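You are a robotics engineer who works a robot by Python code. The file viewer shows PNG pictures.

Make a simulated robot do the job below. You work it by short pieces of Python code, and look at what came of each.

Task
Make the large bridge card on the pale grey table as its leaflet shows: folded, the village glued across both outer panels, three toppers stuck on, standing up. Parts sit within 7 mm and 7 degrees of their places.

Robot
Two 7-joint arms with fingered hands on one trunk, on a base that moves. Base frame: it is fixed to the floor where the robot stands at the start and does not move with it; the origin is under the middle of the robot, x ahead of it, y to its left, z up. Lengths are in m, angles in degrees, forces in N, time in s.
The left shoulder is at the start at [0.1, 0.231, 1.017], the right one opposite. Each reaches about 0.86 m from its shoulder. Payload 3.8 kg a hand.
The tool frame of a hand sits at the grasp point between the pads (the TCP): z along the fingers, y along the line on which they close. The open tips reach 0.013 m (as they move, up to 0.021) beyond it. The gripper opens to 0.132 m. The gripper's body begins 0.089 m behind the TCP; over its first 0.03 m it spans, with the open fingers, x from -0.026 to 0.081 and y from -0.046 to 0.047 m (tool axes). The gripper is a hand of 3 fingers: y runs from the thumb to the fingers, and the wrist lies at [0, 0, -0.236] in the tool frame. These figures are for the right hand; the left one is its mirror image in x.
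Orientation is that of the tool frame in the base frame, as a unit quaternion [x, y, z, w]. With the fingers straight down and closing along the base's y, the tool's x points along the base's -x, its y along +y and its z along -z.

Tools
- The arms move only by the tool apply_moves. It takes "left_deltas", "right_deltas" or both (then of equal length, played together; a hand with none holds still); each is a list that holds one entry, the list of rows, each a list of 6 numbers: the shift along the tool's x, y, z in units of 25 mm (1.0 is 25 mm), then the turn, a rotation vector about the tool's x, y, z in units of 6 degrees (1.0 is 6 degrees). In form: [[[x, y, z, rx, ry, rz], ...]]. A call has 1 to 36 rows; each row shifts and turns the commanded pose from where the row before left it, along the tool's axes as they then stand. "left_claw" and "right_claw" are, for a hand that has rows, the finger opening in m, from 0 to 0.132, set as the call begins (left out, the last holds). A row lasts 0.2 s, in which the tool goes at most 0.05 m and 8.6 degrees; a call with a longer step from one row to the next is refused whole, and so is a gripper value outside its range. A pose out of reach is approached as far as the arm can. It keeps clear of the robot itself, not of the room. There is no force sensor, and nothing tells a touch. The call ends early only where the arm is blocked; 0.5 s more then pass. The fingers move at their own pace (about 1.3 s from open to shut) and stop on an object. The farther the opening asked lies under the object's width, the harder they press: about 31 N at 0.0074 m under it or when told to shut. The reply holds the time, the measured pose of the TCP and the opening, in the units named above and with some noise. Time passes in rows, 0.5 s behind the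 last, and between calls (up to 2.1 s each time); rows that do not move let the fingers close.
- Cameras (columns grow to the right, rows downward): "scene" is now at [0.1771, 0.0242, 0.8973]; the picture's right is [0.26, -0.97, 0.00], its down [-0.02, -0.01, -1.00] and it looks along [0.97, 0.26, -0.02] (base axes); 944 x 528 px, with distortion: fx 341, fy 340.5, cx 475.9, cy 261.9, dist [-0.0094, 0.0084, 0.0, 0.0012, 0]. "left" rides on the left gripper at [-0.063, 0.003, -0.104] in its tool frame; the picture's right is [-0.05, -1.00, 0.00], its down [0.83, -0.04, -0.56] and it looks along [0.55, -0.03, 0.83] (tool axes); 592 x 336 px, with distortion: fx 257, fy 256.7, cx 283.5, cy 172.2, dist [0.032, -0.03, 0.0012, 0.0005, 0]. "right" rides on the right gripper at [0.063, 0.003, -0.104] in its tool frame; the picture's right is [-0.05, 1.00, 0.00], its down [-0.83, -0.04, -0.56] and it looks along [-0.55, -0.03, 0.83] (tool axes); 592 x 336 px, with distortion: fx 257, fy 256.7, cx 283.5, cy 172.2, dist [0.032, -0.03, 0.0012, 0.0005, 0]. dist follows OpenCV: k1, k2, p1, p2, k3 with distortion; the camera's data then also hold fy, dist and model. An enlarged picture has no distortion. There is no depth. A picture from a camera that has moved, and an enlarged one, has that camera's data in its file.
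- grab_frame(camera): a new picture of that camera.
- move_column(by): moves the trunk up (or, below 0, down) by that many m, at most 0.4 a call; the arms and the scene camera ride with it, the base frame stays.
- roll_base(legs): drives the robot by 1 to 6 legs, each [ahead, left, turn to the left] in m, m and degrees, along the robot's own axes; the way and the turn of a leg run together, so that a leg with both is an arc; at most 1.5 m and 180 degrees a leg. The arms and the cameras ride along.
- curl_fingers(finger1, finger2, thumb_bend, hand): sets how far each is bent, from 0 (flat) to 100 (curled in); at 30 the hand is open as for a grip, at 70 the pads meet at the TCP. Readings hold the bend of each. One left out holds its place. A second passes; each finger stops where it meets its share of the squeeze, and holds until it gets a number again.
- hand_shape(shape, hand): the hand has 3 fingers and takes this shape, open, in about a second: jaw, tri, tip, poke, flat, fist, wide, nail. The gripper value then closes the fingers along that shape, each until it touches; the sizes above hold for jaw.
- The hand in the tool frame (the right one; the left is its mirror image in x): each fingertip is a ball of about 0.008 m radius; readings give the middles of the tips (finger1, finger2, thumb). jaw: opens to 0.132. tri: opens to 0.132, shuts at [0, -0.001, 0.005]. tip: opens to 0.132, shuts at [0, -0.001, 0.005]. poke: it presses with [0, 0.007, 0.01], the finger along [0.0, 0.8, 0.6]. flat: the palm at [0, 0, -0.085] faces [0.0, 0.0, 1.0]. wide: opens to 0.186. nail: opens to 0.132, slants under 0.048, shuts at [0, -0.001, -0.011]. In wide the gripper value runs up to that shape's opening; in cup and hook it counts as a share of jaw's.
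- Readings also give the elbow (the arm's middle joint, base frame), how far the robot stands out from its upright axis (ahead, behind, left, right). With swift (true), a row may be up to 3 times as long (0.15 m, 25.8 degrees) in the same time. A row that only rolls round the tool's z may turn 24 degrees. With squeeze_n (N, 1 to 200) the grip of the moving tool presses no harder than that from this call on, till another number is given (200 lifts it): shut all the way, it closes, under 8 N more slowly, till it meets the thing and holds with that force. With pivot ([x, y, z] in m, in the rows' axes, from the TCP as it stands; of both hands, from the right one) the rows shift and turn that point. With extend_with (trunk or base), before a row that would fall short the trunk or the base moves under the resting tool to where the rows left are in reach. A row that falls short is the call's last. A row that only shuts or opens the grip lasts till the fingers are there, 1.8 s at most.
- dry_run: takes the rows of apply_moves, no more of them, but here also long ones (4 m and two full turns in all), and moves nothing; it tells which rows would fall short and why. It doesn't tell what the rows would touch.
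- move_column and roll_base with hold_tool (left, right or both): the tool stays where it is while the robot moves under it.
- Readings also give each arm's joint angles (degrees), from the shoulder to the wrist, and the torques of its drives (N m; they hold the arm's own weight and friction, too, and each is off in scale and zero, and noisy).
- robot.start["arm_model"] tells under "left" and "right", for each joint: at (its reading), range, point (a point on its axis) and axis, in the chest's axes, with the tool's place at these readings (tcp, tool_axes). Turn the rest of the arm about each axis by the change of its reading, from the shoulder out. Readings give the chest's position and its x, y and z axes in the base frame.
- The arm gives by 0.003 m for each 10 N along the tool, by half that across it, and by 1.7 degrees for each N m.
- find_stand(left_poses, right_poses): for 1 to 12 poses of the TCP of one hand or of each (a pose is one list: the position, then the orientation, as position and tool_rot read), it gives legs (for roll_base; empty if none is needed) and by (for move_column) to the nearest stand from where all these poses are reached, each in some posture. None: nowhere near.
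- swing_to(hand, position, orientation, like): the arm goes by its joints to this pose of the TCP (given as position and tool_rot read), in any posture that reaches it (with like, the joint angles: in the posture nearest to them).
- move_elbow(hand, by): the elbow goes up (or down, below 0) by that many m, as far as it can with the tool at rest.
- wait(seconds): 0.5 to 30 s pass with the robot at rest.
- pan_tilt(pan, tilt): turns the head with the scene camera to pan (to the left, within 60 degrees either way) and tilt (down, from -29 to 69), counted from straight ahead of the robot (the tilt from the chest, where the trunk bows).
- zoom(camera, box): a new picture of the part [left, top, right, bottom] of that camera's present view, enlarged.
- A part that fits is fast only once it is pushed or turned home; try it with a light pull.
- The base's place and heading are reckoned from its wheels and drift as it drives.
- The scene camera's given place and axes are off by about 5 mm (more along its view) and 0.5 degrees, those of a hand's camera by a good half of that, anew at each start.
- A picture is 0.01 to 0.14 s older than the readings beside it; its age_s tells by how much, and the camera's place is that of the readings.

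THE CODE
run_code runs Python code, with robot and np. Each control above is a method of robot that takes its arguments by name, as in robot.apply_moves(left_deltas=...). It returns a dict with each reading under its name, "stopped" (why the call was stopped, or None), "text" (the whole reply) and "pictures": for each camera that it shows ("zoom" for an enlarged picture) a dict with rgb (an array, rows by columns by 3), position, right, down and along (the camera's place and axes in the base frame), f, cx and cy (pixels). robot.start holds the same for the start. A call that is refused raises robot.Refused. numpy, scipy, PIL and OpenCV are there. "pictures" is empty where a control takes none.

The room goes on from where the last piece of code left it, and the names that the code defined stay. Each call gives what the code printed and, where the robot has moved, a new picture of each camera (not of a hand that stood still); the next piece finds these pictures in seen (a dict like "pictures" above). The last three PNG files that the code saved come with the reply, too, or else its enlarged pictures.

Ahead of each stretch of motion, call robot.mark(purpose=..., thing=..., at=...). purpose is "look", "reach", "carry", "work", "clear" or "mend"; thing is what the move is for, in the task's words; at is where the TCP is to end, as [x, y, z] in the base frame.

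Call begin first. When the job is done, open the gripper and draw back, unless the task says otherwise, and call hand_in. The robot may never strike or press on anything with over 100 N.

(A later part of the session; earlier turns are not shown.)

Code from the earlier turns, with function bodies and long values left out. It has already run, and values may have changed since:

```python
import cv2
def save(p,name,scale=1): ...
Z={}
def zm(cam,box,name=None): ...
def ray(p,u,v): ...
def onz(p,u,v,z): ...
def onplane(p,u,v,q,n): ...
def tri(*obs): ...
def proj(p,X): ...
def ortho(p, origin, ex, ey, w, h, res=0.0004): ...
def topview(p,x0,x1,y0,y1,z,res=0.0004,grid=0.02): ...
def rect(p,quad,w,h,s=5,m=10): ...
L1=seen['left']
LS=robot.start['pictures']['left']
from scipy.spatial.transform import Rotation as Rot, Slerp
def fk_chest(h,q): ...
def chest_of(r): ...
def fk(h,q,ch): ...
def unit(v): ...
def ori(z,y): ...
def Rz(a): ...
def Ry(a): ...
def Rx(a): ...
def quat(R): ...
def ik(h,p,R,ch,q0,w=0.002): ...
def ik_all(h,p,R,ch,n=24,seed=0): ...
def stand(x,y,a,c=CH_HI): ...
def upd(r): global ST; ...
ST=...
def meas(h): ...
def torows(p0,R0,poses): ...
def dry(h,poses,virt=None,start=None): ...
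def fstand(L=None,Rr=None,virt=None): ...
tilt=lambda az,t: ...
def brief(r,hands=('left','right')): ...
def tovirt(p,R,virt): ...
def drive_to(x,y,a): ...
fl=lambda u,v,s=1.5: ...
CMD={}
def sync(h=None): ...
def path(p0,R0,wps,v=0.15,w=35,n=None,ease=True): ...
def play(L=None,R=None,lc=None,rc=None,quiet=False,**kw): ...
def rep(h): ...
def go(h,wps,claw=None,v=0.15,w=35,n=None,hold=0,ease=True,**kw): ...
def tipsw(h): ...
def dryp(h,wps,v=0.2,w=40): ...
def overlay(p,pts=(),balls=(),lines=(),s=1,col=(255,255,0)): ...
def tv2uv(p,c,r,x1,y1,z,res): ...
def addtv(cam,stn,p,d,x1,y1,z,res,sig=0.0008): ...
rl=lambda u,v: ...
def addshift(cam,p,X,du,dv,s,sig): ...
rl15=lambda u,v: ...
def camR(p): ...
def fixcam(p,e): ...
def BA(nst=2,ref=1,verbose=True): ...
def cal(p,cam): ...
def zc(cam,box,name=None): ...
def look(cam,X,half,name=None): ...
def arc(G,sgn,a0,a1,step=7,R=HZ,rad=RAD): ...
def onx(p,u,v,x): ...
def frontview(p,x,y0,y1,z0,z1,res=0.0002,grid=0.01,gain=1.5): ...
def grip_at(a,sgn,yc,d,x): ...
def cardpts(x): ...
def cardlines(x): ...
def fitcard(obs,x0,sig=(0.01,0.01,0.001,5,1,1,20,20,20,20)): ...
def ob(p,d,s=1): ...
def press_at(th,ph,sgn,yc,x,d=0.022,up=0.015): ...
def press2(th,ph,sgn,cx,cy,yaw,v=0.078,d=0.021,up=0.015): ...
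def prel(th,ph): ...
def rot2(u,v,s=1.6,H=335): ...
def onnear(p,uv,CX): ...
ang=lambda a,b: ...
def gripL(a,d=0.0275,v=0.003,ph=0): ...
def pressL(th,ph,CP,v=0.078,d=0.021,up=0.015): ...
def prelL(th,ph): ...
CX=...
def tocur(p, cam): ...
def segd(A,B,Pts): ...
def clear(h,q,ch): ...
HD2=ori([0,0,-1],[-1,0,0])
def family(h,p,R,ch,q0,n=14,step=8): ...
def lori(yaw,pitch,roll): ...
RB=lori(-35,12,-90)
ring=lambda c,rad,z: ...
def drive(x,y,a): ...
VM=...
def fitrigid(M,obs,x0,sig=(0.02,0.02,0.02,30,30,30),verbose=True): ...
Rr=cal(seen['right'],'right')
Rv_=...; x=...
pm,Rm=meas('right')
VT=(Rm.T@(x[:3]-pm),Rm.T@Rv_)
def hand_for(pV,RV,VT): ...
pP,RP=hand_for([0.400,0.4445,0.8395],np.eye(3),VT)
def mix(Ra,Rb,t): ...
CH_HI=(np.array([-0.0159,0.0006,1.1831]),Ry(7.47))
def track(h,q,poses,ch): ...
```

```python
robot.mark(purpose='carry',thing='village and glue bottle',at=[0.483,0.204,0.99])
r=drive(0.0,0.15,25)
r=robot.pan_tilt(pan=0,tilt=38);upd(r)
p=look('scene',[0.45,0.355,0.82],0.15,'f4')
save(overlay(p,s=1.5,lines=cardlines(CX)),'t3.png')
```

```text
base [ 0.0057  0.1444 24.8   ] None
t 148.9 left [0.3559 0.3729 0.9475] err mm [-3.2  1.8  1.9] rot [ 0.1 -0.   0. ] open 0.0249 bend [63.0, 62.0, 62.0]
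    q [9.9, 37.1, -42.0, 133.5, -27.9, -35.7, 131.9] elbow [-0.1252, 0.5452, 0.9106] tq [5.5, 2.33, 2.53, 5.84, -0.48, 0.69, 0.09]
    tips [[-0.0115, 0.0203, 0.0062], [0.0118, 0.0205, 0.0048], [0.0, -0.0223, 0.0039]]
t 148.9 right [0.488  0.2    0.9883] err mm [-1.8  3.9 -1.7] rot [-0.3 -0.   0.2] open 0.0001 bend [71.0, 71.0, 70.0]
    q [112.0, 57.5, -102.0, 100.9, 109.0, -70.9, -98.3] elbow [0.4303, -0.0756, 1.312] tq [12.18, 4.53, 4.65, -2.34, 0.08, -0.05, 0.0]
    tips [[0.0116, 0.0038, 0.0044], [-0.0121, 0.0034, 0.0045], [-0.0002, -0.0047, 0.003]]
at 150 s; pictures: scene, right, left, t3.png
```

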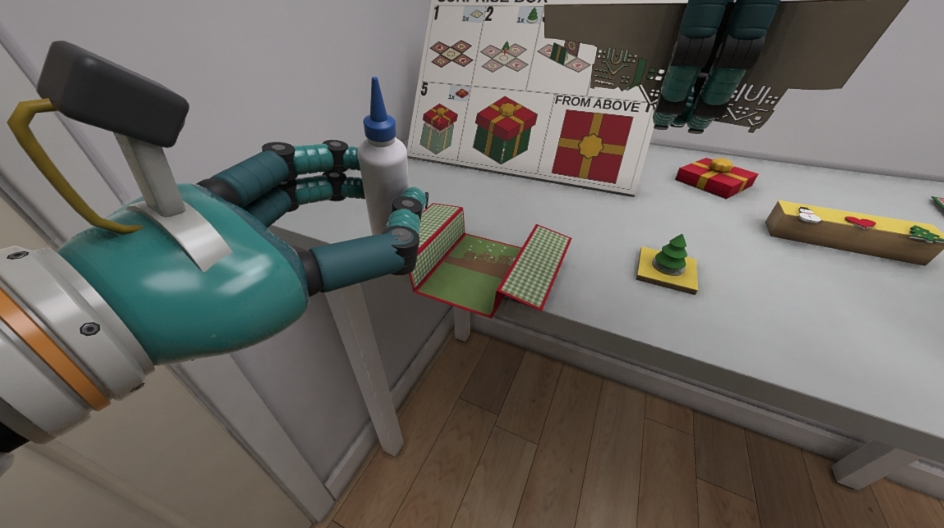

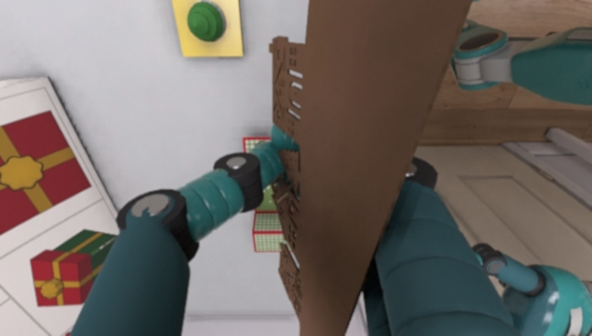

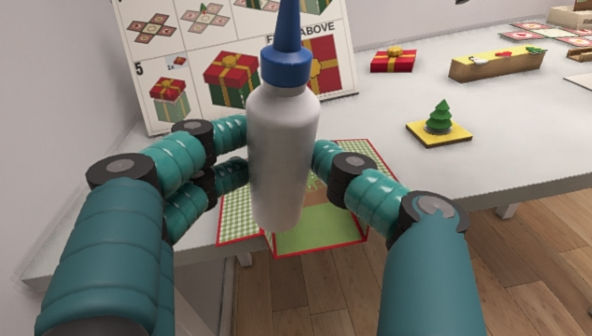

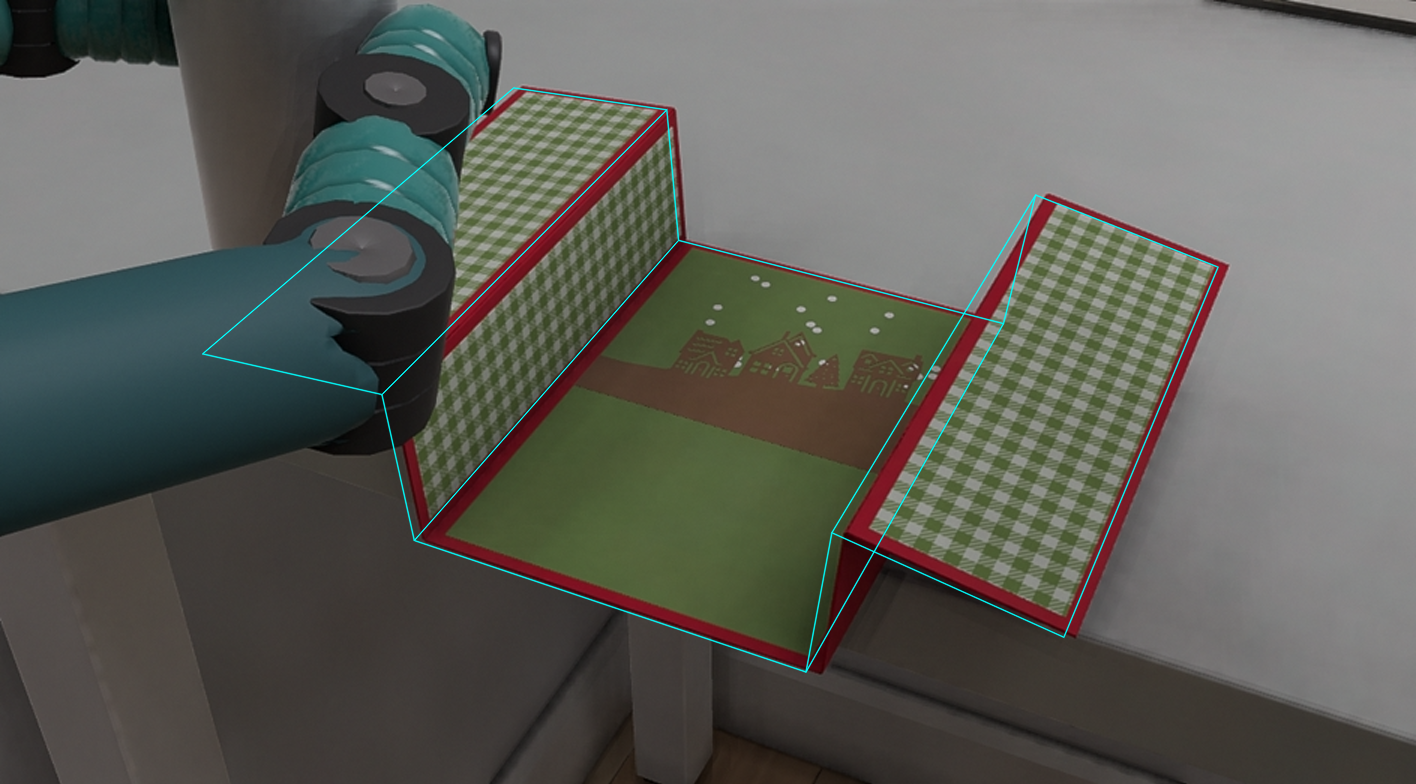

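```python
CX=fitcard(ob(Z['f4'],dict(f0=(520,86),f1=(675,109),n2=(426,541),f2=(686,241),f5=(1229,266),f4=(1047,194),n5=(1076,637),n4=(845,535),n3=(821,673)),1.5),CX,sig=(0.02,0.02,0.001,15,0.3,0.3,1,1,1,1))
PP=cardpts(CX)
for k in ['n0','n1','n4','n5']: print(k,PP[k])
sync()
Lc=cal(seen['left'],'left');ps=zc('scene',[330,60,440,140],'noz')
pm,Rm=meas('left');tipT=RB.T@(np.array([0.5263,-0.0111,0.917])-[0.5251,-0.0114,0.8441]);print('expected',tipT)
save(overlay(ps,pts=[pm+Rm@tipT]),'t1.png')
RP=hand_for([0,0,0],np.eye(3),VT)[1]
WAIT=np.array([0.51,0.09,0.94])
dryp('right',[(WAIT,RP)])
so=ik_all('right',WAIT,RP,chest_of(ST),20,seed=3)
for q,e,m in so: print(q.round(0),e.round(2),round(m))
so=ik_all('right',pP,RP,chest_of(ST),20,seed=3)
print()
for q,e,m in so: print(q.round(0),e.round(2),round(m))
```

```text
card [ 0.4013  0.3533  0.8014  0.8467  0.0651  0.1675 85.6548 90.2638 84.5497 94.4963] res mm [0.2 0.1 0.2 0.4 0.1 0.4 0.5 0.2 0.4]
n0 [0.4    0.4449 0.836 ]
n1 [0.4007 0.4006 0.8395]
n4 [0.4021 0.3052 0.8391]
n5 [0.4027 0.2614 0.8313]
expected [-0.0715  0.0009 -0.0144]
every row is in reach
right fingertips at the last pose, as now bent (base frame): [[0.514, 0.078, 0.935], [0.513, 0.102, 0.933], [0.515, 0.091, 0.943]]
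[  -0.   -2.  -15.  137.  -40.  -69. -156.] [ 0.09 -0.06  0.86] 7
[  -0.   -3.  -14.  137.  -40.  -69. -156.] [ 0.09 -0.06  0.86] 7
[  -1.   -6.  -13.  137.  -40.  -66. -159.] [ 0.08 -0.04  0.86] 7
[  -1.   -8.  -12.  137.  -40.  -65. -161.] [ 0.07 -0.03  0.86] 7
[   5.   14.  -22.  137.  -39.  -81. -141.] [ 0.15 -0.12  0.86] 7
[   6.   16.  -23.  137.  -38.  -83. -139.] [ 0.16 -0.13  0.87] 7
[ 10.  24. -28. 138. 144.  88.  48.] [ 0.2  -0.16  0.88] 6
[  13.   30.  -32.  138.  -34.  -92. -126.] [ 0.23 -0.18  0.89] 6
[  32.   50.  -53.  139.  -22. -106. -100.] [ 0.34 -0.21  0.98] 5
[ 34.  52. -56. 139. 159. 107.  82.] [ 0.35 -0.2   0.99] 5
[ 43.  56. -66. 139. 164. 110.  92.] [ 0.38 -0.2   1.03] 0
[  57.   59.  -82.  139.   -9. -113.  -75.] [ 0.41 -0.18  1.08] 2
[  99.   49. -128.  139. -164.  110.  148.] [ 0.45 -0.06  1.23] 0
[  99.   49. -128.  139. -164.  110.  148.] [ 0.45 -0.06  1.23] 0
[  99.   49. -128.  139. -164.  110.  148.] [ 0.45 -0.06  1.23] 0

[  23.  -11.  -41.   86.  -64.  -80. -113.] [0.16 0.05 0.88] 12
[  21.  -14.  -38.   86.  -67.  -77. -114.] [0.15 0.06 0.88] 9
[ 21. -14. -38.  86. 113.  77.  66.] [0.15 0.06 0.88] 9
[  19.  -16.  -36.   86.  -70.  -74. -116.] [0.13 0.06 0.88] 7
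[ 26.  -8. -45.  86. 120.  84.  69.] [0.18 0.05 0.88] 15
[  27.   -7.  -45.   86.  -59.  -85. -110.] [0.19 0.05 0.88] 16
[ 28.  -7. -46.  86. 122.  86.  70.] [0.19 0.05 0.88] 16
[  17.  -18.  -34.   85.  -72.  -71. -117.] [0.12 0.07 0.89] 5
[ 14. -23. -30.  85. 102.  66.  62.] [0.1  0.08 0.89] 0
[  14.  -23.  -30.   85.  -78.  -66. -118.] [0.1  0.08 0.89] 0
[  14.  -23.  -30.   85.  -78.  -66. -118.] [0.1  0.08 0.89] 0
[  14.  -23.  -30.   85.  -78.  -66. -118.] [0.1  0.08 0.89] 0
[ 40.   3. -60.  87. -41. -99. -99.] [0.27 0.04 0.91] 16
[  42.    4.  -63.   87.  -38. -101.  -96.] [0.28 0.04 0.92] 14
[  72.   10.  -94.   87.    4. -111.  -63.] [0.37 0.09 1.03] 4
[  79.    9. -102.   87. -164.  109.  126.] [0.38 0.11 1.07] 0
[  79.    9. -102.   87. -164.  109.  126.] [0.38 0.11 1.07] 0
[  80.    9. -102.   87. -164.  109.  126.] [0.38 0.11 1.07] 0
at 150 s; pictures: scene, t1.png
```

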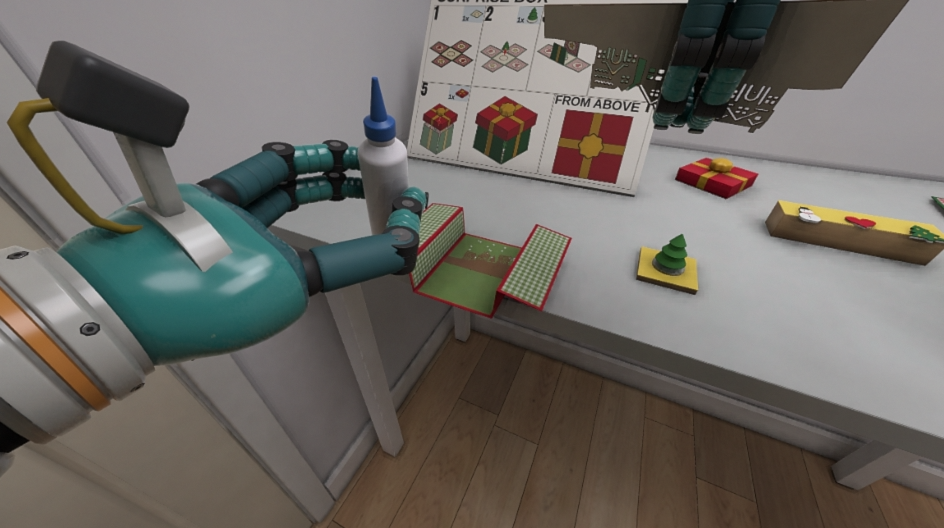

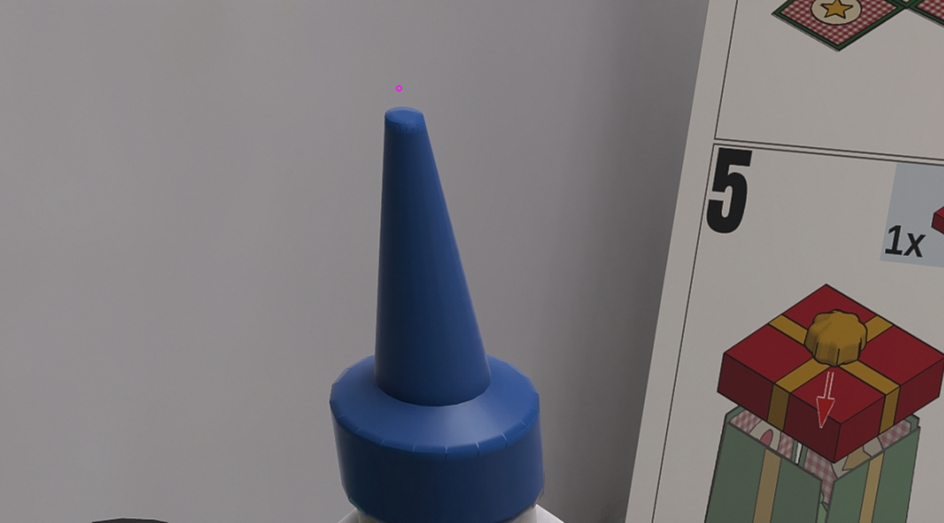

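```python
tipT=np.array([-0.069,0.0005,-0.0145])
WAIT=np.array([0.55,0.09,0.94]);chn=chest_of(ST)
q0=np.array(ST['right_joint angles'])
for g in ([15,15,-30,130,-38,-83,-135],[30,35,-50,130,-25,-100,-105]):
    qw,e=ik('right',WAIT,RP,chn,g);print(qw.round(0),e)
    for t in np.linspace(0,1,8):
        q=q0+(qw-q0)*t;p,R,pts=fk('right',q,chn);RV=R@VT[1]
        print('  ',p.round(2),'normal',RV[:,2].round(2),'v',RV[:,0].round(2),'elbow',pts[3].round(2),round(clear('right',q,chn),3))
```

```text
[  12.   21.  -21.  132.  -32.  -82. -136.] 1.446233606808684e-06
   [0.49 0.2  0.99] normal [ 0.93 -0.02  0.36] v [ 0.36 -0.02 -0.93] elbow [ 0.43 -0.08  1.31] 0.227
   [0.47 0.23 0.93] normal [0.84 0.28 0.46] v [ 0.44  0.13 -0.89] elbow [ 0.45 -0.06  1.24] 0.163
   [0.45 0.27 0.89] normal [0.69 0.42 0.59] v [ 0.48  0.35 -0.81] elbow [ 0.45 -0.06  1.17] 0.112
   [0.43 0.32 0.88] normal [0.54 0.4  0.74] v [ 0.51  0.55 -0.66] elbow [ 0.44 -0.06  1.09] 0.086
   [0.44 0.34 0.9 ] normal [0.42 0.24 0.88] v [ 0.59  0.66 -0.46] elbow [ 0.4  -0.08  1.02] 0.077
   [0.48 0.31 0.92] normal [0.29 0.05 0.96] v [ 0.75  0.61 -0.26] elbow [ 0.35 -0.1   0.95] 0.087
   [0.52 0.23 0.94] normal [ 0.14 -0.06  0.99] v [ 0.92  0.38 -0.1 ] elbow [ 0.28 -0.12  0.91] 0.121
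   [0.55 0.09 0.94] normal [-0. -0.  1.] v [ 1. -0. -0.] elbow [ 0.21 -0.14  0.88] 0.149
[  27.   47.  -42.  133.  -21.  -97. -107.] 1.1933492814043821e-05
   [0.49 0.2  0.99] normal [ 0.93 -0.02  0.36] v [ 0.36 -0.02 -0.93] elbow [ 0.43 -0.08  1.31] 0.227
   [0.49 0.19 0.93] normal [0.87 0.19 0.46] v [ 0.47  0.01 -0.88] elbow [ 0.45 -0.08  1.26] 0.173
   [0.5 0.2 0.9] normal [0.76 0.31 0.58] v [ 0.57  0.11 -0.81] elbow [ 0.45 -0.09  1.2 ] 0.127
   [0.5  0.21 0.87] normal [0.63 0.34 0.7 ] v [ 0.67  0.21 -0.71] elbow [ 0.45 -0.11  1.14] 0.098
   [0.51 0.21 0.87] normal [0.49 0.29 0.82] v [ 0.77  0.29 -0.56] elbow [ 0.43 -0.13  1.09] 0.085
   [0.53 0.2  0.88] normal [0.35 0.19 0.92] v [ 0.88  0.29 -0.39] elbow [ 0.4  -0.15  1.04] 0.085
   [0.54 0.16 0.91] normal [0.18 0.07 0.98] v [ 0.96  0.19 -0.2 ] elbow [ 0.37 -0.18  1.  ] 0.097
   [0.55 0.09 0.94] normal [-0. -0.  1.] v [ 1. -0. -0.] elbow [ 0.32 -0.21  0.97] 0.121
at 150 s; pictures: none, as the robot has not moved
```

```python
robot.mark(purpose='carry',thing='village',at=[0.55,0.09,0.95])
WAIT=np.array([0.55,0.09,0.95])
dryp('right',[(WAIT,RP)])
r=go('right',[(WAIT,RP)],v=0.1,w=25)
print('clear',clear('right',np.array(ST['right_joint angles']),chest_of(ST)))
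```

```text
every row is in reach
right fingertips at the last pose, as now bent (base frame): [[0.554, 0.078, 0.944], [0.553, 0.102, 0.943], [0.555, 0.091, 0.953]]
t 153.9 right [0.5497 0.0903 0.9484] err mm [-0.3  0.3 -1.6] rot [ 0.2 -0.1 -0. ] open 0.0001 bend [71.0, 72.0, 70.0]
    q [102.7, 54.0, -129.5, 134.6, 14.9, -101.6, -36.2] elbow [0.4504, -0.0777, 1.2532] tq [10.16, 3.9, 2.46, -0.06, -0.48, -1.08, 0.0]
    tips [[0.0116, 0.0038, 0.0044], [-0.0121, 0.0034, 0.0045], [-0.0002, -0.0047, 0.003]]
clear 0.15019684203087547
at 154 s; pictures: scene, right
```

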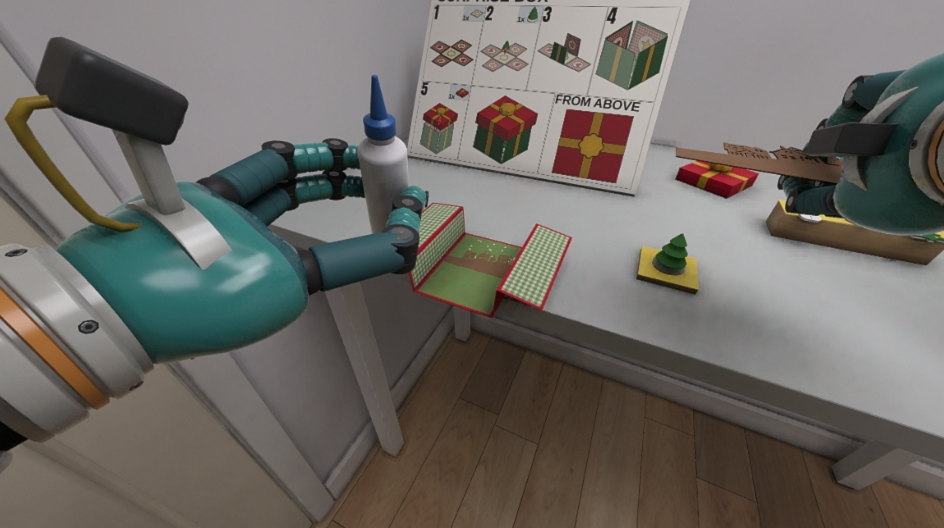

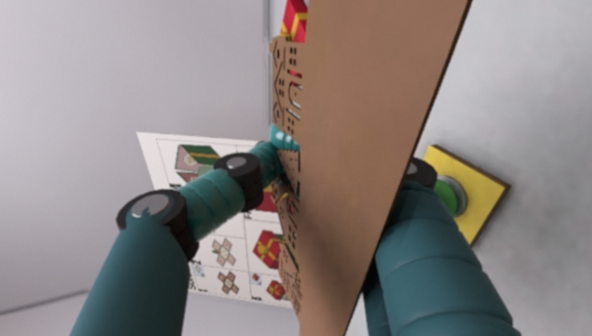

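```python
r=robot.move_elbow(hand='right',by=-0.34);upd(r);print(r['stopped']);rep('right')
print('clear',clear('right',np.array(ST['right_joint angles']),chest_of(ST)))
def onpanel(side,d,v,h=0):
    a,b=(PP['n1'],PP['n0']) if side=='L' else (PP['n4'],PP['n5'])
    ev=unit(PP['f1']-PP['n1']);return a+unit(b-a)*d+ev*v+[0,0,h]
def nozzle(X,R): return (np.array(X)-R@tipT,R)
RG=lori(0,6,72)
print('bottle axis',RG@unit(tipT))
gl=[nozzle(onpanel('L',0.024,0.012,0.03),RG),nozzle(onpanel('L',0.024,0.012,0.004),RG),nozzle(onpanel('R',0.024,0.012,0.02),RG),nozzle(onpanel('R',0.024,0.03,0.004),RG)]
print([g[0] for g in gl])
dryp('left',[([0.39,0.42,0.945],lori(-3,5,-5))]+gl+[([0.39,0.45,0.95],lori(-3,5,-5)),([0.39,0.53,0.95],lori(0,5,-70))])
```

```text
None
t 156.8 right [0.5496 0.0901 0.9479] err mm [-0.4  0.1 -2.1] rot [-0.2  0.  -0.1] open 0.0001 bend [71.0, 72.0, 70.0]
    q [18.9, 35.8, -30.1, 133.5, -26.1, -92.1, -122.0] elbow [0.2728, -0.1833, 0.9191] tq [6.17, 6.02, 2.43, 3.29, -1.06, 0.67, -0.02]
    tips [[0.0116, 0.0038, 0.0044], [-0.0121, 0.0034, 0.0045], [-0.0002, -0.0047, 0.003]]
clear 0.13934549032435373
bottle axis [-0.3016 -0.3091 -0.9019]
[array([0.4336, 0.4465, 0.9312]), array([0.4336, 0.4465, 0.9052]), array([0.4357, 0.3035, 0.9185]), array([0.4537, 0.3038, 0.9025])]
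every row is in reach
left fingertips at the last pose, as now bent (base frame): [[0.399, 0.544, 0.968], [0.396, 0.553, 0.946], [0.395, 0.509, 0.942]]
at 157 s; pictures: scene
```

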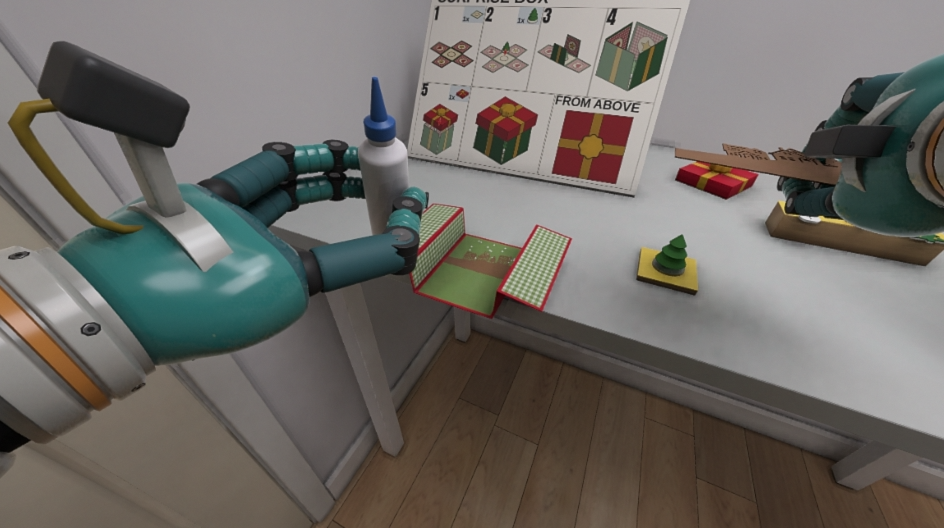

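```python
RG=lori(0,2,76)
A=onpanel('R',0.023,0.013)
robot.mark(purpose='work',thing='glue on the right outer panel',at=[float(x) for x in nozzle(A+[0,0,0.004],RG)[0]])
r=go('left',[([0.41,0.36,0.945],lori(-3,4,-30)),nozzle(A+[0,0,0.085],lori(0,3,10)),nozzle(A+[0,0,0.035],lori(0,2,55)),nozzle(A+[0,0,0.008],RG)],v=0.12,w=40)
p=look('left',A,0.035);save(np.rot90(overlay(p,pts=[A],s=1.6),2).copy(),'t1.png')
p=look('scene',A,0.05);save(overlay(p,pts=[A]),'t2.png')
```

```text
t 161.7 left [0.4335 0.2999 0.9088] err mm [ 1.3 -0.  -0.6] rot [0.  0.2 0.1] open 0.0241 bend [63.0, 62.0, 62.0]
    q [53.1, 31.9, -87.4, 113.8, -45.9, -72.2, 22.5] elbow [0.0889, 0.5709, 0.9833] tq [11.28, 1.2, 4.84, 4.28, -0.94, -0.2, 0.07]
    tips [[-0.0115, 0.0203, 0.0062], [0.012, 0.0209, 0.0058], [0.0, -0.0223, 0.0039]]
at 162 s; pictures: scene, left, t1.png, t2.png
```

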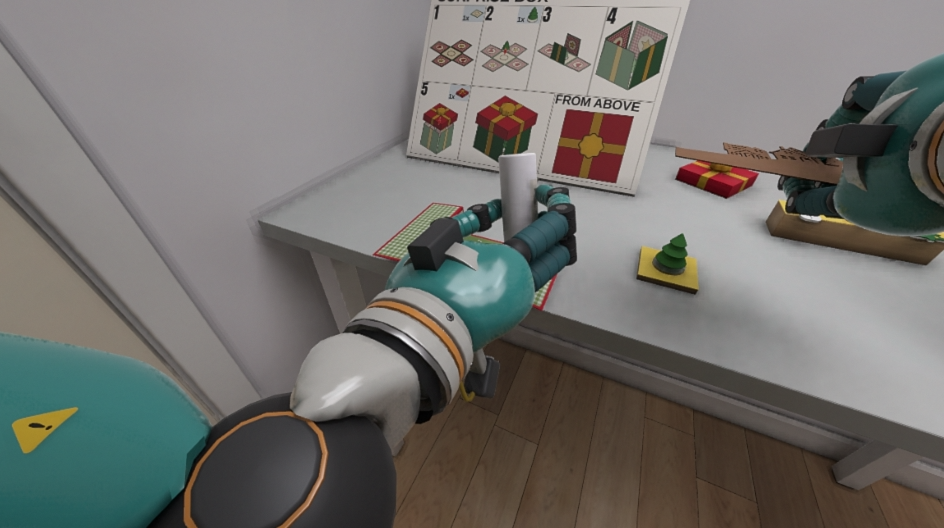

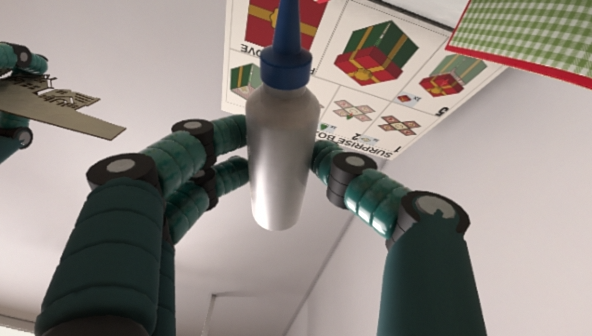

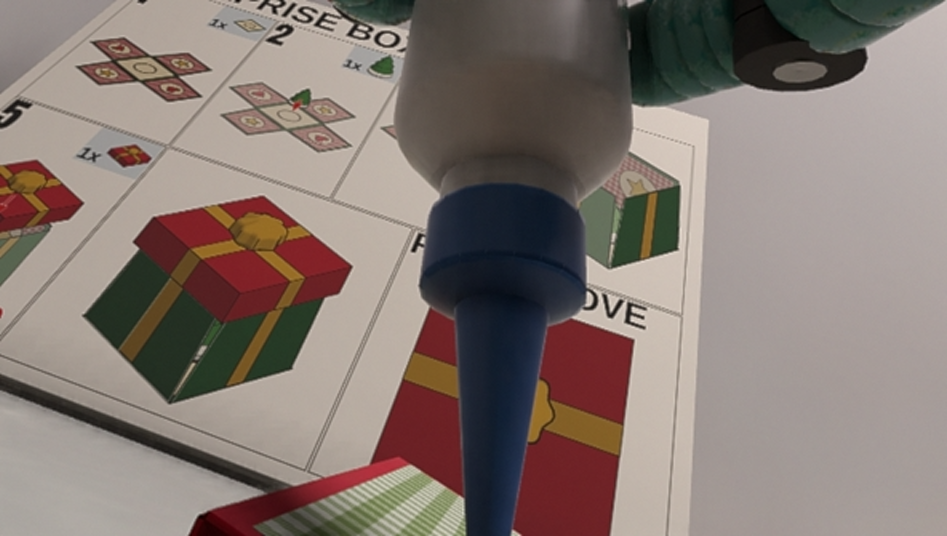

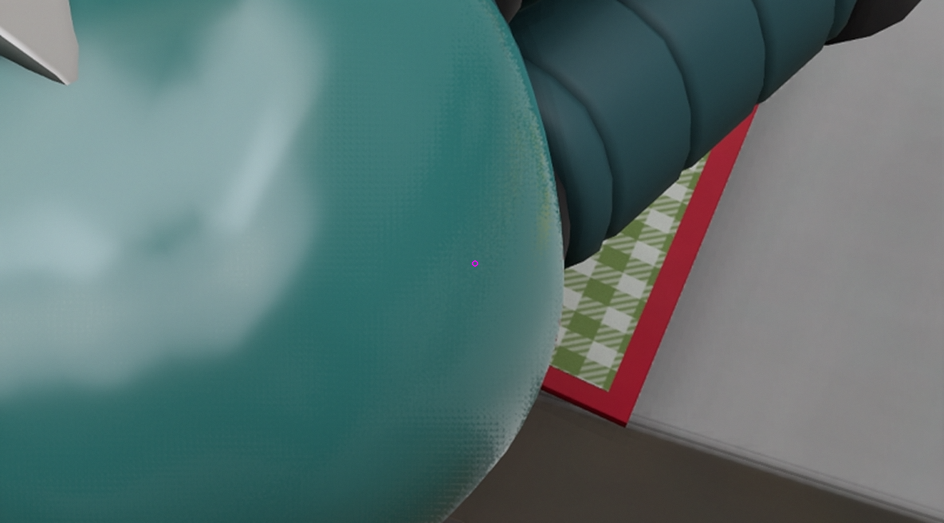

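```python
chn=chest_of(ST);ql=np.array(ST['left_joint angles'])
# door handle from the first pictures
cLS=tocur(LS,'left');cL1=tocur(L1,'left')
save(np.hstack([cv2.resize(LS['rgb'][130:330,0:120],None,fx=3,fy=3),cv2.resize(L1['rgb'][100:300,0:120],None,fx=3,fy=3)]),'t1.png')
for nm,X,R in [('R',A+[0,0,0.004],lori(-28,2,62)),('L',onpanel('L',0.023,0.012,0.004),lori(0,2,62)),('L',onpanel('L',0.023,0.012,0.004),lori(8,2,62))]:
    p,_=nozzle(X,R);print(nm,p)
    q,e=ik('left',p,R,chn,ql);print('  nearest',q.round(0),fk('left',q,chn)[2][3].round(2))
    for q,e,m in ik_all('left',p,R,chn,16,seed=4): print('  ',q.round(0),e.round(2),round(m))
```

```text
R [0.4455 0.3039 0.8992]
  nearest [ 59.  45. -89. 106. -68. -35.  67.] [0.07 0.63 1.04]
   [  10.    3.  -17.  105. -113.   36.   58.] [-0.06  0.39  0.86] 26
   [   8.   -5.  -11.  105. -115.   44.   52.] [-0.05  0.35  0.86] 18
   [   7.  -12.   -5.  105.   63.  -51. -132.] [-0.04  0.31  0.86] 11
   [  16.   18.  -31.  105.   66.  -20. -107.] [-0.05  0.48  0.87] 39
   [   7.  -23.    4.  105. -121.   61.   41.] [-0.02  0.26  0.88] 0
   [ 21.  25. -38. 105.  57. -12. -91.] [-0.04  0.52  0.89] 39
   [ 28.  34. -49. 106. 163.   6. 172.] [-0.02  0.56  0.92] 0
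   [ 31.  35. -52. 106. -38.  -7.  15.] [-0.02  0.57  0.93] 38
   [  54.   45.  -83.  106.  111.   31. -116.] [0.06 0.62 1.02] 38
   [ 67.  45. -99. 106. -67. -43.  72.] [0.1  0.62 1.07] 38
   [ 67.  45. -99. 106. -67. -43.  72.] [0.1  0.62 1.07] 38
L [0.4289 0.4565 0.9018]
  nearest [ 50.  55. -82. 113. -54. -54.  54.] [0.01 0.65 1.04]
   [   3.   -1.   -6.  111.   45.  -26. -106.] [-0.09  0.36  0.85] 22
   [   3.    3.   -9.  111.   42.  -23. -100.] [-0.09  0.38  0.85] 26
   [   5.    9.  -13.  111. -148.   19.   95.] [-0.1   0.41  0.86] 16
   [   3.   -8.   -1.  111. -130.   32.   63.] [-0.07  0.33  0.86] 15
   [   3.   -9.   -0.  111. -130.   32.   62.] [-0.07  0.33  0.86] 14
   [  8.  21. -23. 111.  -4. -16. -39.] [-0.1   0.48  0.87] 33
   [   4.  -23.   12.  111. -127.   44.   47.] [-0.03  0.26  0.88] 0
   [   4.  -23.   12.  111. -127.   44.   47.] [-0.03  0.26  0.88] 0
   [ 30.  48. -57. 113. -53. -38.  38.] [-0.05  0.62  0.97] 31
   [  53.   55.  -87.  113.  127.   57. -123.] [0.02 0.65 1.05] 31
   [  65.   54. -102.  113.  -51.  -65.   64.] [0.06 0.65 1.09] 31
   [  81.   48. -123.  113.  -46.  -78.   76.] [0.12 0.63 1.14] 24
L [0.4242 0.4585 0.9018]
  nearest [ 48.  51. -81. 115. -49. -64.  47.] [0.01 0.64 1.02]
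   [   1.   -3.  -10.  113. -160.   20.   96.] [-0.09  0.35  0.86] 4
   [  -0.  -11.   -5.  113. -145.   24.   74.] [-0.08  0.31  0.86] 12
   [  -1.  -14.   -2.  113.   38.  -26. -113.] [-0.07  0.29  0.87] 9
   [  -1.  -16.   -1.  113. -139.   27.   63.] [-0.07  0.28  0.87] 7
   [  -0.  -23.    5.  113. -134.   32.   52.] [-0.05  0.25  0.88] 0
   [  -0.  -23.    5.  113. -134.   32.   52.] [-0.05  0.25  0.88] 0
   [ 19.  36. -45. 114. -49. -39.  20.] [-0.08  0.56  0.92] 30
   [  21.   38.  -47.  114.  130.   40. -158.] [-0.07  0.57  0.92] 14
   [  57.   51.  -92.  115.  133.   70. -127.] [0.04 0.64 1.05] 29
   [  67.   50. -105.  115.  -44.  -77.   60.] [0.08 0.64 1.08] 29
   [  77.   46. -117.  114.  -40.  -84.   69.] [0.12 0.63 1.12] 30
at 162 s; pictures: t1.png
```

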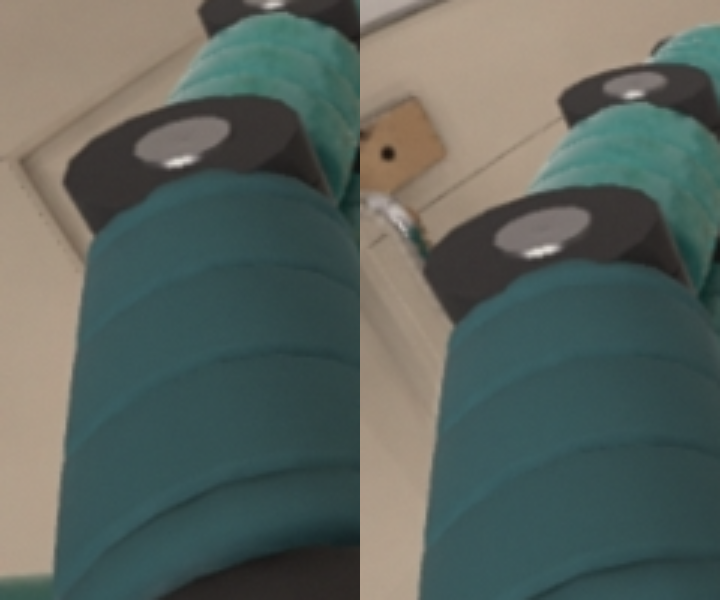

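```python
print(onplane(cL1,10,150,[0,0.71,0],[0,1,0]))
r=robot.move_elbow(hand='left',by=-0.11);upd(r);print(r['stopped']);rep('left')
RG=lori(-16,0,58)
dryp('left',[nozzle(A+[0,0,0.005],RG)])
r=go('left',[nozzle(A+[0,0,0.007],lori(-8,1,67)),nozzle(A+[0,0,0.005],RG)],v=0.05,w=25)
p=look('scene',A,0.045);save(overlay(p,pts=[A]),'t2.png')
```

```text
[0.1953 0.71   0.959 ]
None
t 163.2 left [0.433  0.2994 0.9092] err mm [ 0.8 -0.5 -0.2] rot [ 0.   0.2 -0.1] open 0.024 bend [63.0, 62.0, 62.0]
    q [20.0, 19.3, -53.6, 113.2, -50.0, -42.1, -8.7] elbow [-0.039, 0.4786, 0.8753] tq [8.01, -1.05, 1.7, 5.77, -0.73, 0.36, 0.15]
    tips [[-0.0115, 0.0203, 0.0062], [0.012, 0.0209, 0.0058], [0.0002, -0.021, 0.0036]]
every row is in reach
left fingertips at the last pose, as now bent (base frame): [[0.44, 0.29, 0.898], [0.443, 0.301, 0.919], [0.449, 0.33, 0.887]]
t 165.0 left [0.4411 0.3148 0.8974] err mm [ 1.6  0.5 -0.9] rot [ 0.2 -0.2 -0.1] open 0.024 bend [63.0, 62.0, 62.0]
    q [20.3, 26.8, -46.2, 108.6, -40.4, -15.7, 8.5] elbow [-0.0525, 0.5204, 0.8944] tq [8.8, 0.07, 2.77, 5.91, -0.21, 0.3, 0.08]
    tips [[-0.0115, 0.0203, 0.0062], [0.012, 0.0209, 0.0058], [0.0002, -0.021, 0.0036]]
at 165 s; pictures: scene, left, t2.png
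```

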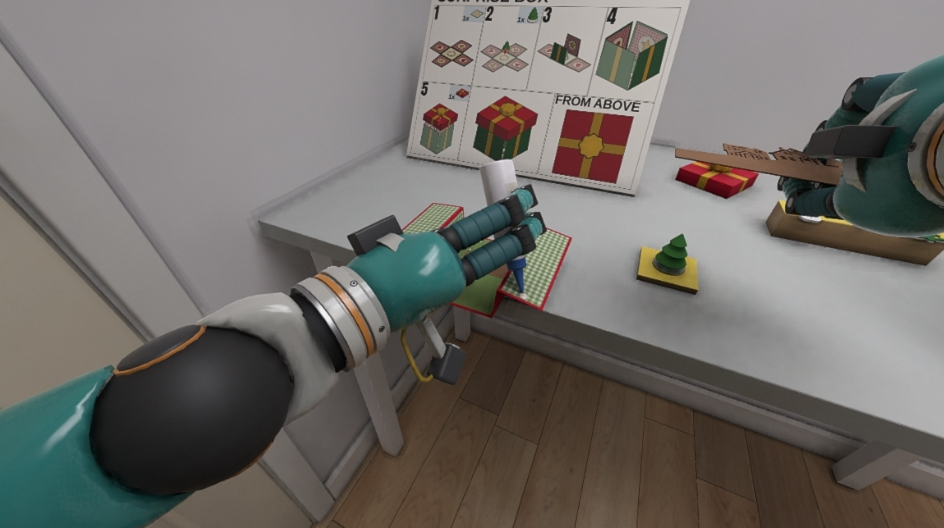

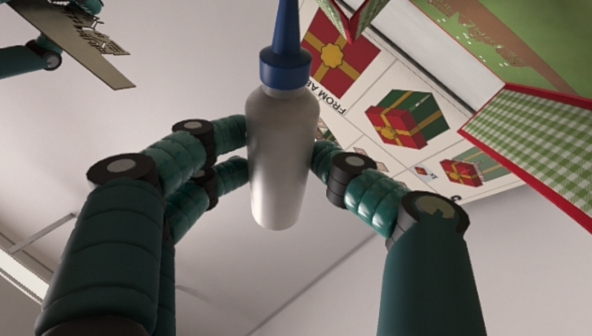

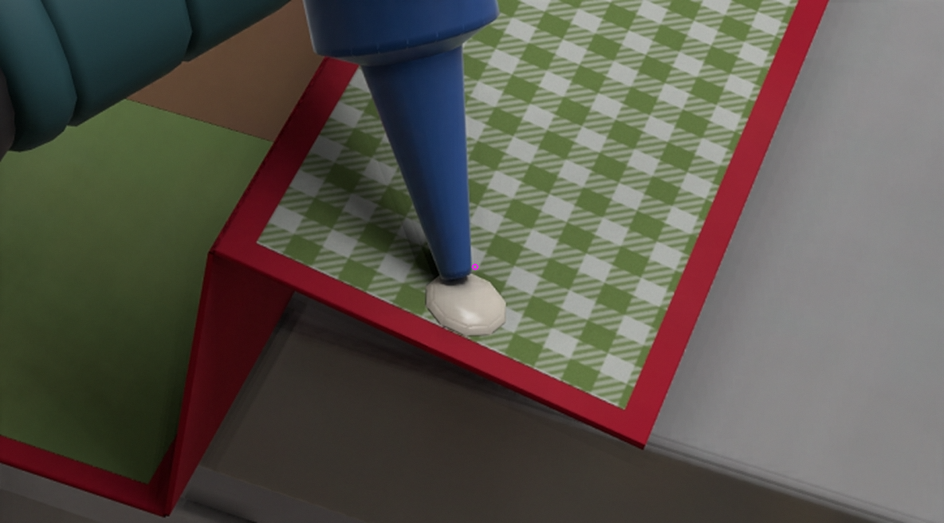

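```python
B=onpanel('R',0.022,0.036)
ps_=[nozzle(A+(B-A)*t+[0,0,0.005],RG) for t in (0.15,0.35,0.55,0.75,0.9,1,1)]
ps_+=[nozzle(B+[0,0,h],lori(-14,0,ro)) for h,ro in ((0.012,53),(0.022,45.5),(0.032,38),(0.042,30.5),(0.05,23),(0.056,16),(0.06,10))]
r=play(L=ps_)
p=look('scene',onpanel('R',0.015,0.025),0.055);save(overlay(p),'t2.png')
```

```text
t 168.2 left [0.4703 0.3474 0.9064] err mm [ 1.4  0.8 -0.3] rot [ 0.1 -0.  -0.2] open 0.0243 bend [63.0, 62.0, 62.0]
    q [20.4, 22.7, -37.7, 104.5, -14.7, -11.7, 29.7] elbow [-0.0401, 0.5044, 0.8857] tq [8.57, -0.01, 2.87, 5.99, -0.07, 0.95, 0.1]
    tips [[-0.0115, 0.0203, 0.0062], [0.0124, 0.0214, 0.0045], [0.0002, -0.0218, 0.003]]
at 168 s; pictures: scene, left, t2.png
```

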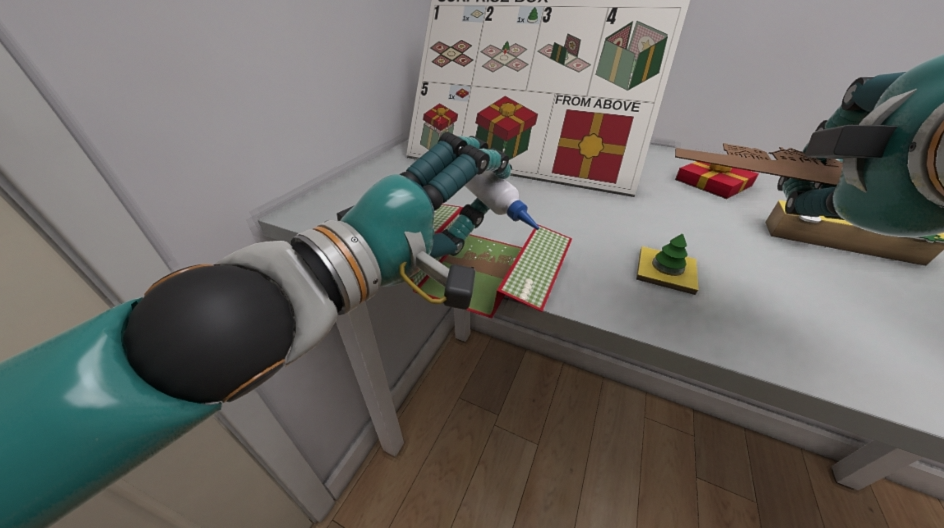

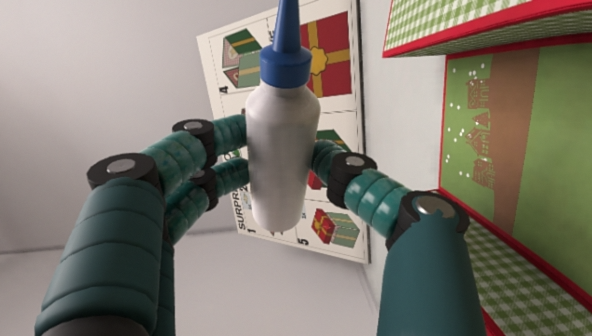

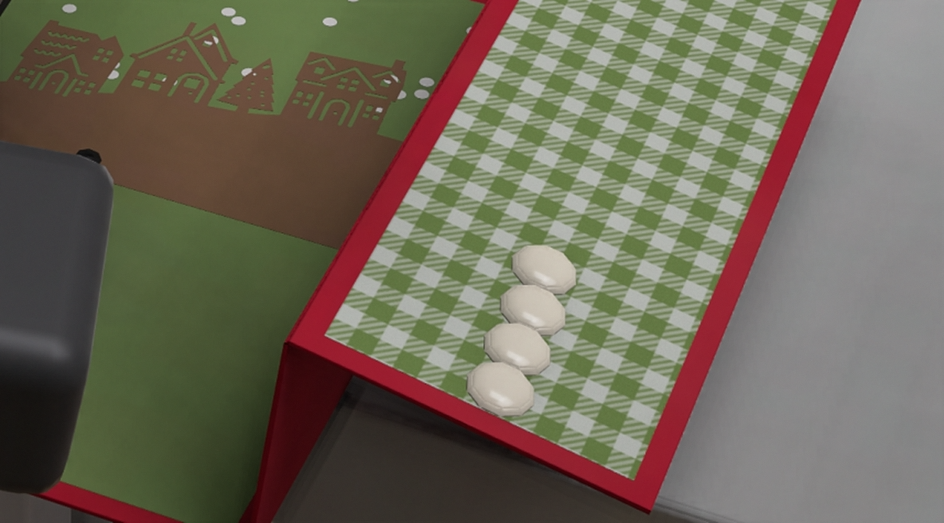

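```python
A2=onpanel('L',0.015,0.0165);B2=onpanel('L',0.038,0.0165)
RG2=lori(4,0,58)
robot.mark(purpose='work',thing='glue on the left outer panel',at=[float(x) for x in nozzle(A2+[0,0,0.005],RG2)[0]])
r=go('left',[nozzle((A2+B)/2+[0,0,0.06],lori(-5,0,10)),nozzle(A2+[0,0,0.045],lori(4,0,22)),nozzle(A2+[0,0,0.03],lori(4,0,38))],v=0.15,w=40)
```

```text
t 170.3 left [0.4275 0.4704 0.9087] err mm [-0.1 -0.9 -1.7] rot [ 0.   0.1 -0. ] open 0.0243 bend [63.0, 62.0, 62.0]
    q [10.4, 25.8, -27.4, 111.8, -33.2, -19.1, 17.8] elbow [-0.1012, 0.5023, 0.8811] tq [6.85, 1.49, 2.61, 5.91, -0.33, 0.7, 0.16]
    tips [[-0.0115, 0.0203, 0.0062], [0.0124, 0.0214, 0.0045], [0.0002, -0.0218, 0.003]]
at 170 s; pictures: scene, left
```

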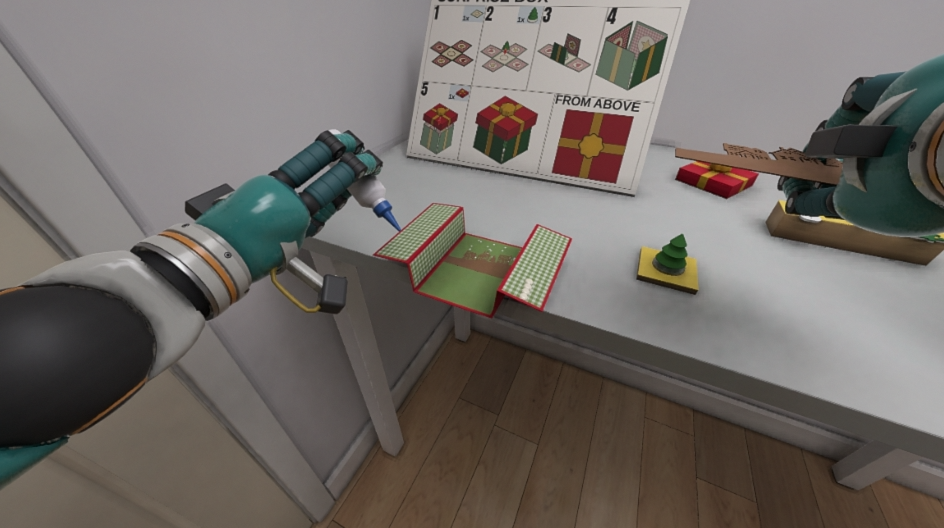

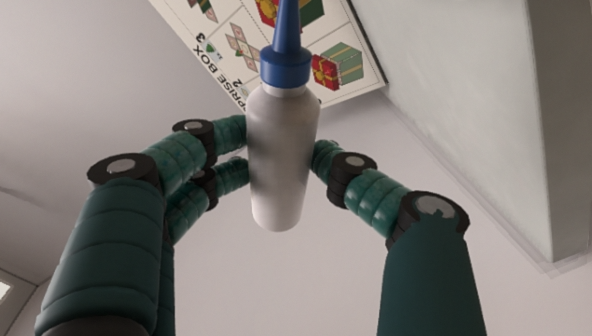

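```python
r=go('left',[nozzle(A2+[0,0,0.014],lori(4,0,53)),nozzle(A2+[0,0,0.005],RG2)],v=0.05,w=30)
p=look('scene',A2,0.04);save(overlay(p,pts=[A2,B2,onpanel('L',0,0.022),onpanel('L',0.044,0.021)]),'t2.png')
```

```text
t 171.9 left [0.4305 0.4535 0.9009] err mm [ 1.7 -0.2 -0.7] rot [ 0.1 -0.1  0.2] open 0.0243 bend [63.0, 62.0, 62.0]
    q [11.3, 25.9, -31.5, 110.8, -43.7, -21.2, 7.9] elbow [-0.0955, 0.4993, 0.8809] tq [7.77, 2.12, 2.32, 6.0, -0.27, 0.44, 0.08]
    tips [[-0.0115, 0.0203, 0.0062], [0.0124, 0.0214, 0.0045], [0.0002, -0.0218, 0.003]]
at 172 s; pictures: scene, left, t2.png
```

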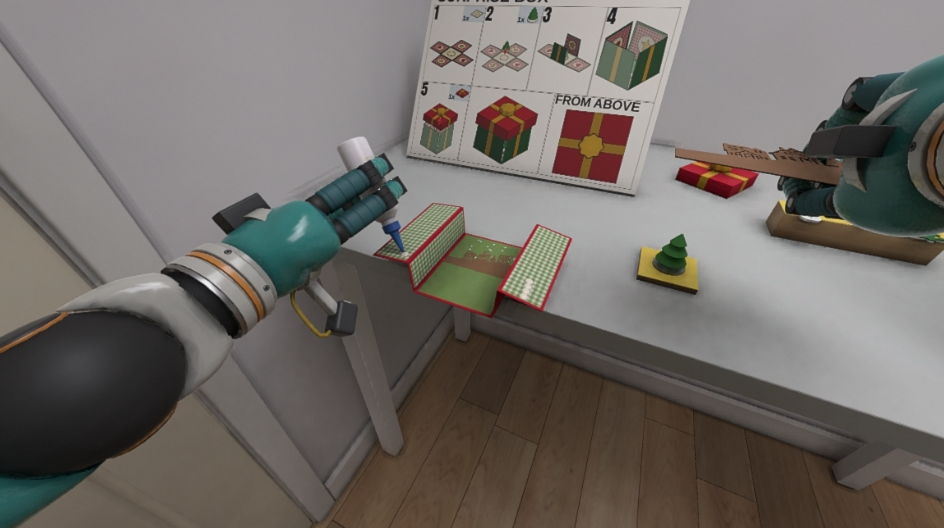

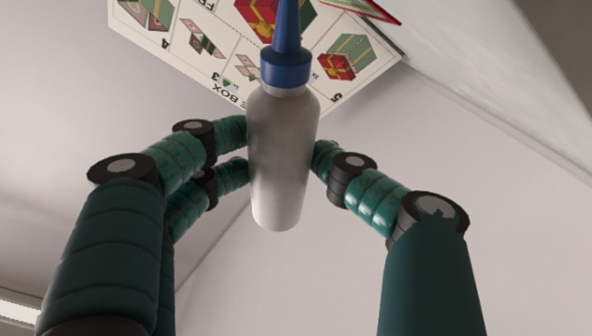

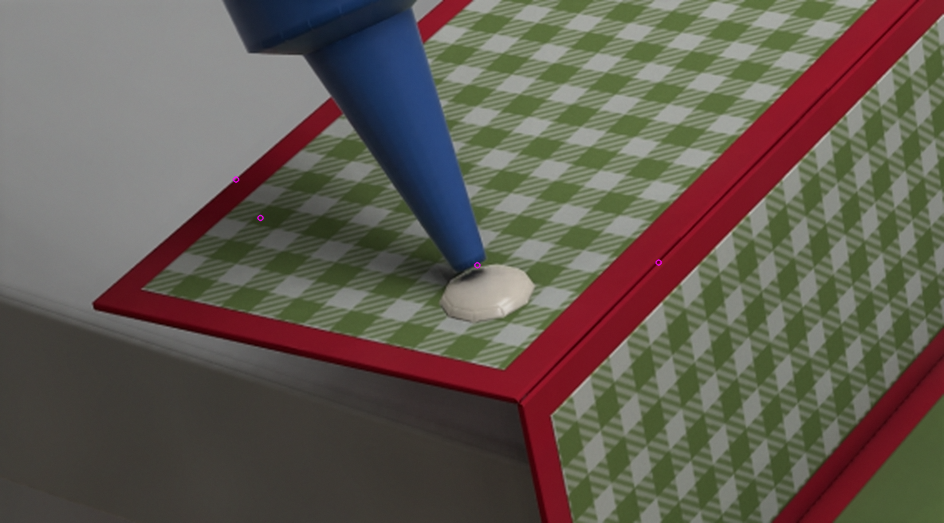

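```python
print(A2,B2,tipT)
print(VT, VM)
rep('left');rep('right')
```

```text
[0.4169 0.4158 0.8383] [0.4166 0.4387 0.8365] [-0.069   0.0005 -0.0145]
(array([-0.1057,  0.015 , -0.0586]), array([[ 0.0379, -0.9973,  0.0636],
       [-0.3564, -0.073 , -0.9315],
       [ 0.9336,  0.0126, -0.3582]])) {'BL': (0, 0), 'TL': (0.021, 0), 'H1': (0.0558, -0.0368), 'PK': (0.0737, -0.0872), 'TT': (0.0648, -0.1113), 'CH': (0.078, -0.148), 'BR': (0, -0.1778), 'TR': (0.044, -0.1778), 'H3': (0.0722, -0.1212), 'CH2': (0.078, -0.1505), 'H3R': (0.0445, -0.1545)}
t 171.9 left [0.4305 0.4535 0.9009] err mm [ 1.7 -0.2 -0.7] rot [ 0.1 -0.1  0.2] open 0.0243 bend [63.0, 62.0, 62.0]
    q [11.3, 25.9, -31.5, 110.8, -43.7, -21.2, 7.9] elbow [-0.0955, 0.4993, 0.8809] tq [7.77, 2.12, 2.32, 6.0, -0.27, 0.44, 0.08]
    tips [[-0.0115, 0.0203, 0.0062], [0.0124, 0.0214, 0.0045], [0.0002, -0.0218, 0.003]]
t 171.9 right [0.5494 0.0904 0.9482] err mm [-0.6  0.4 -1.8] rot [-0.  -0.2 -0.1] open 0.0001 bend [71.0, 72.0, 70.0]
    q [19.1, 35.9, -30.2, 133.7, -26.1, -92.2, -121.9] elbow [0.2724, -0.1822, 0.9153] tq [6.13, 5.68, 2.8, 3.11, -0.94, 0.53, 0.0]
    tips [[0.0116, 0.0038, 0.0044], [-0.0121, 0.0034, 0.0045], [-0.0002, -0.0047, 0.003]]
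at 172 s; pictures: none, as the robot has not moved
```

```python
p=look('scene',[0.42,0.39,0.84],0.11,'g1')
p2=cal(robot.grab_frame(camera='left')['pictures']['left'],'left')
p3=cal(robot.grab_frame(camera='scene')['pictures']['scene'],'scene')
save(overlay(p,pts=[A2,B2],lines=cardlines(PP) if callable(cardlines) else ()),'a.png') if False else None
from PIL import Image
Image.fromarray(overlay(p,pts=[A2,B2])).save('a.png')
Image.fromarray(overlay(p2,pts=[A2,B2],s=2)).save('b.png')
Image.fromarray(p3['rgb']).save('c.png')
```

```text
at 172 s; pictures: a.png, b.png, c.png
```

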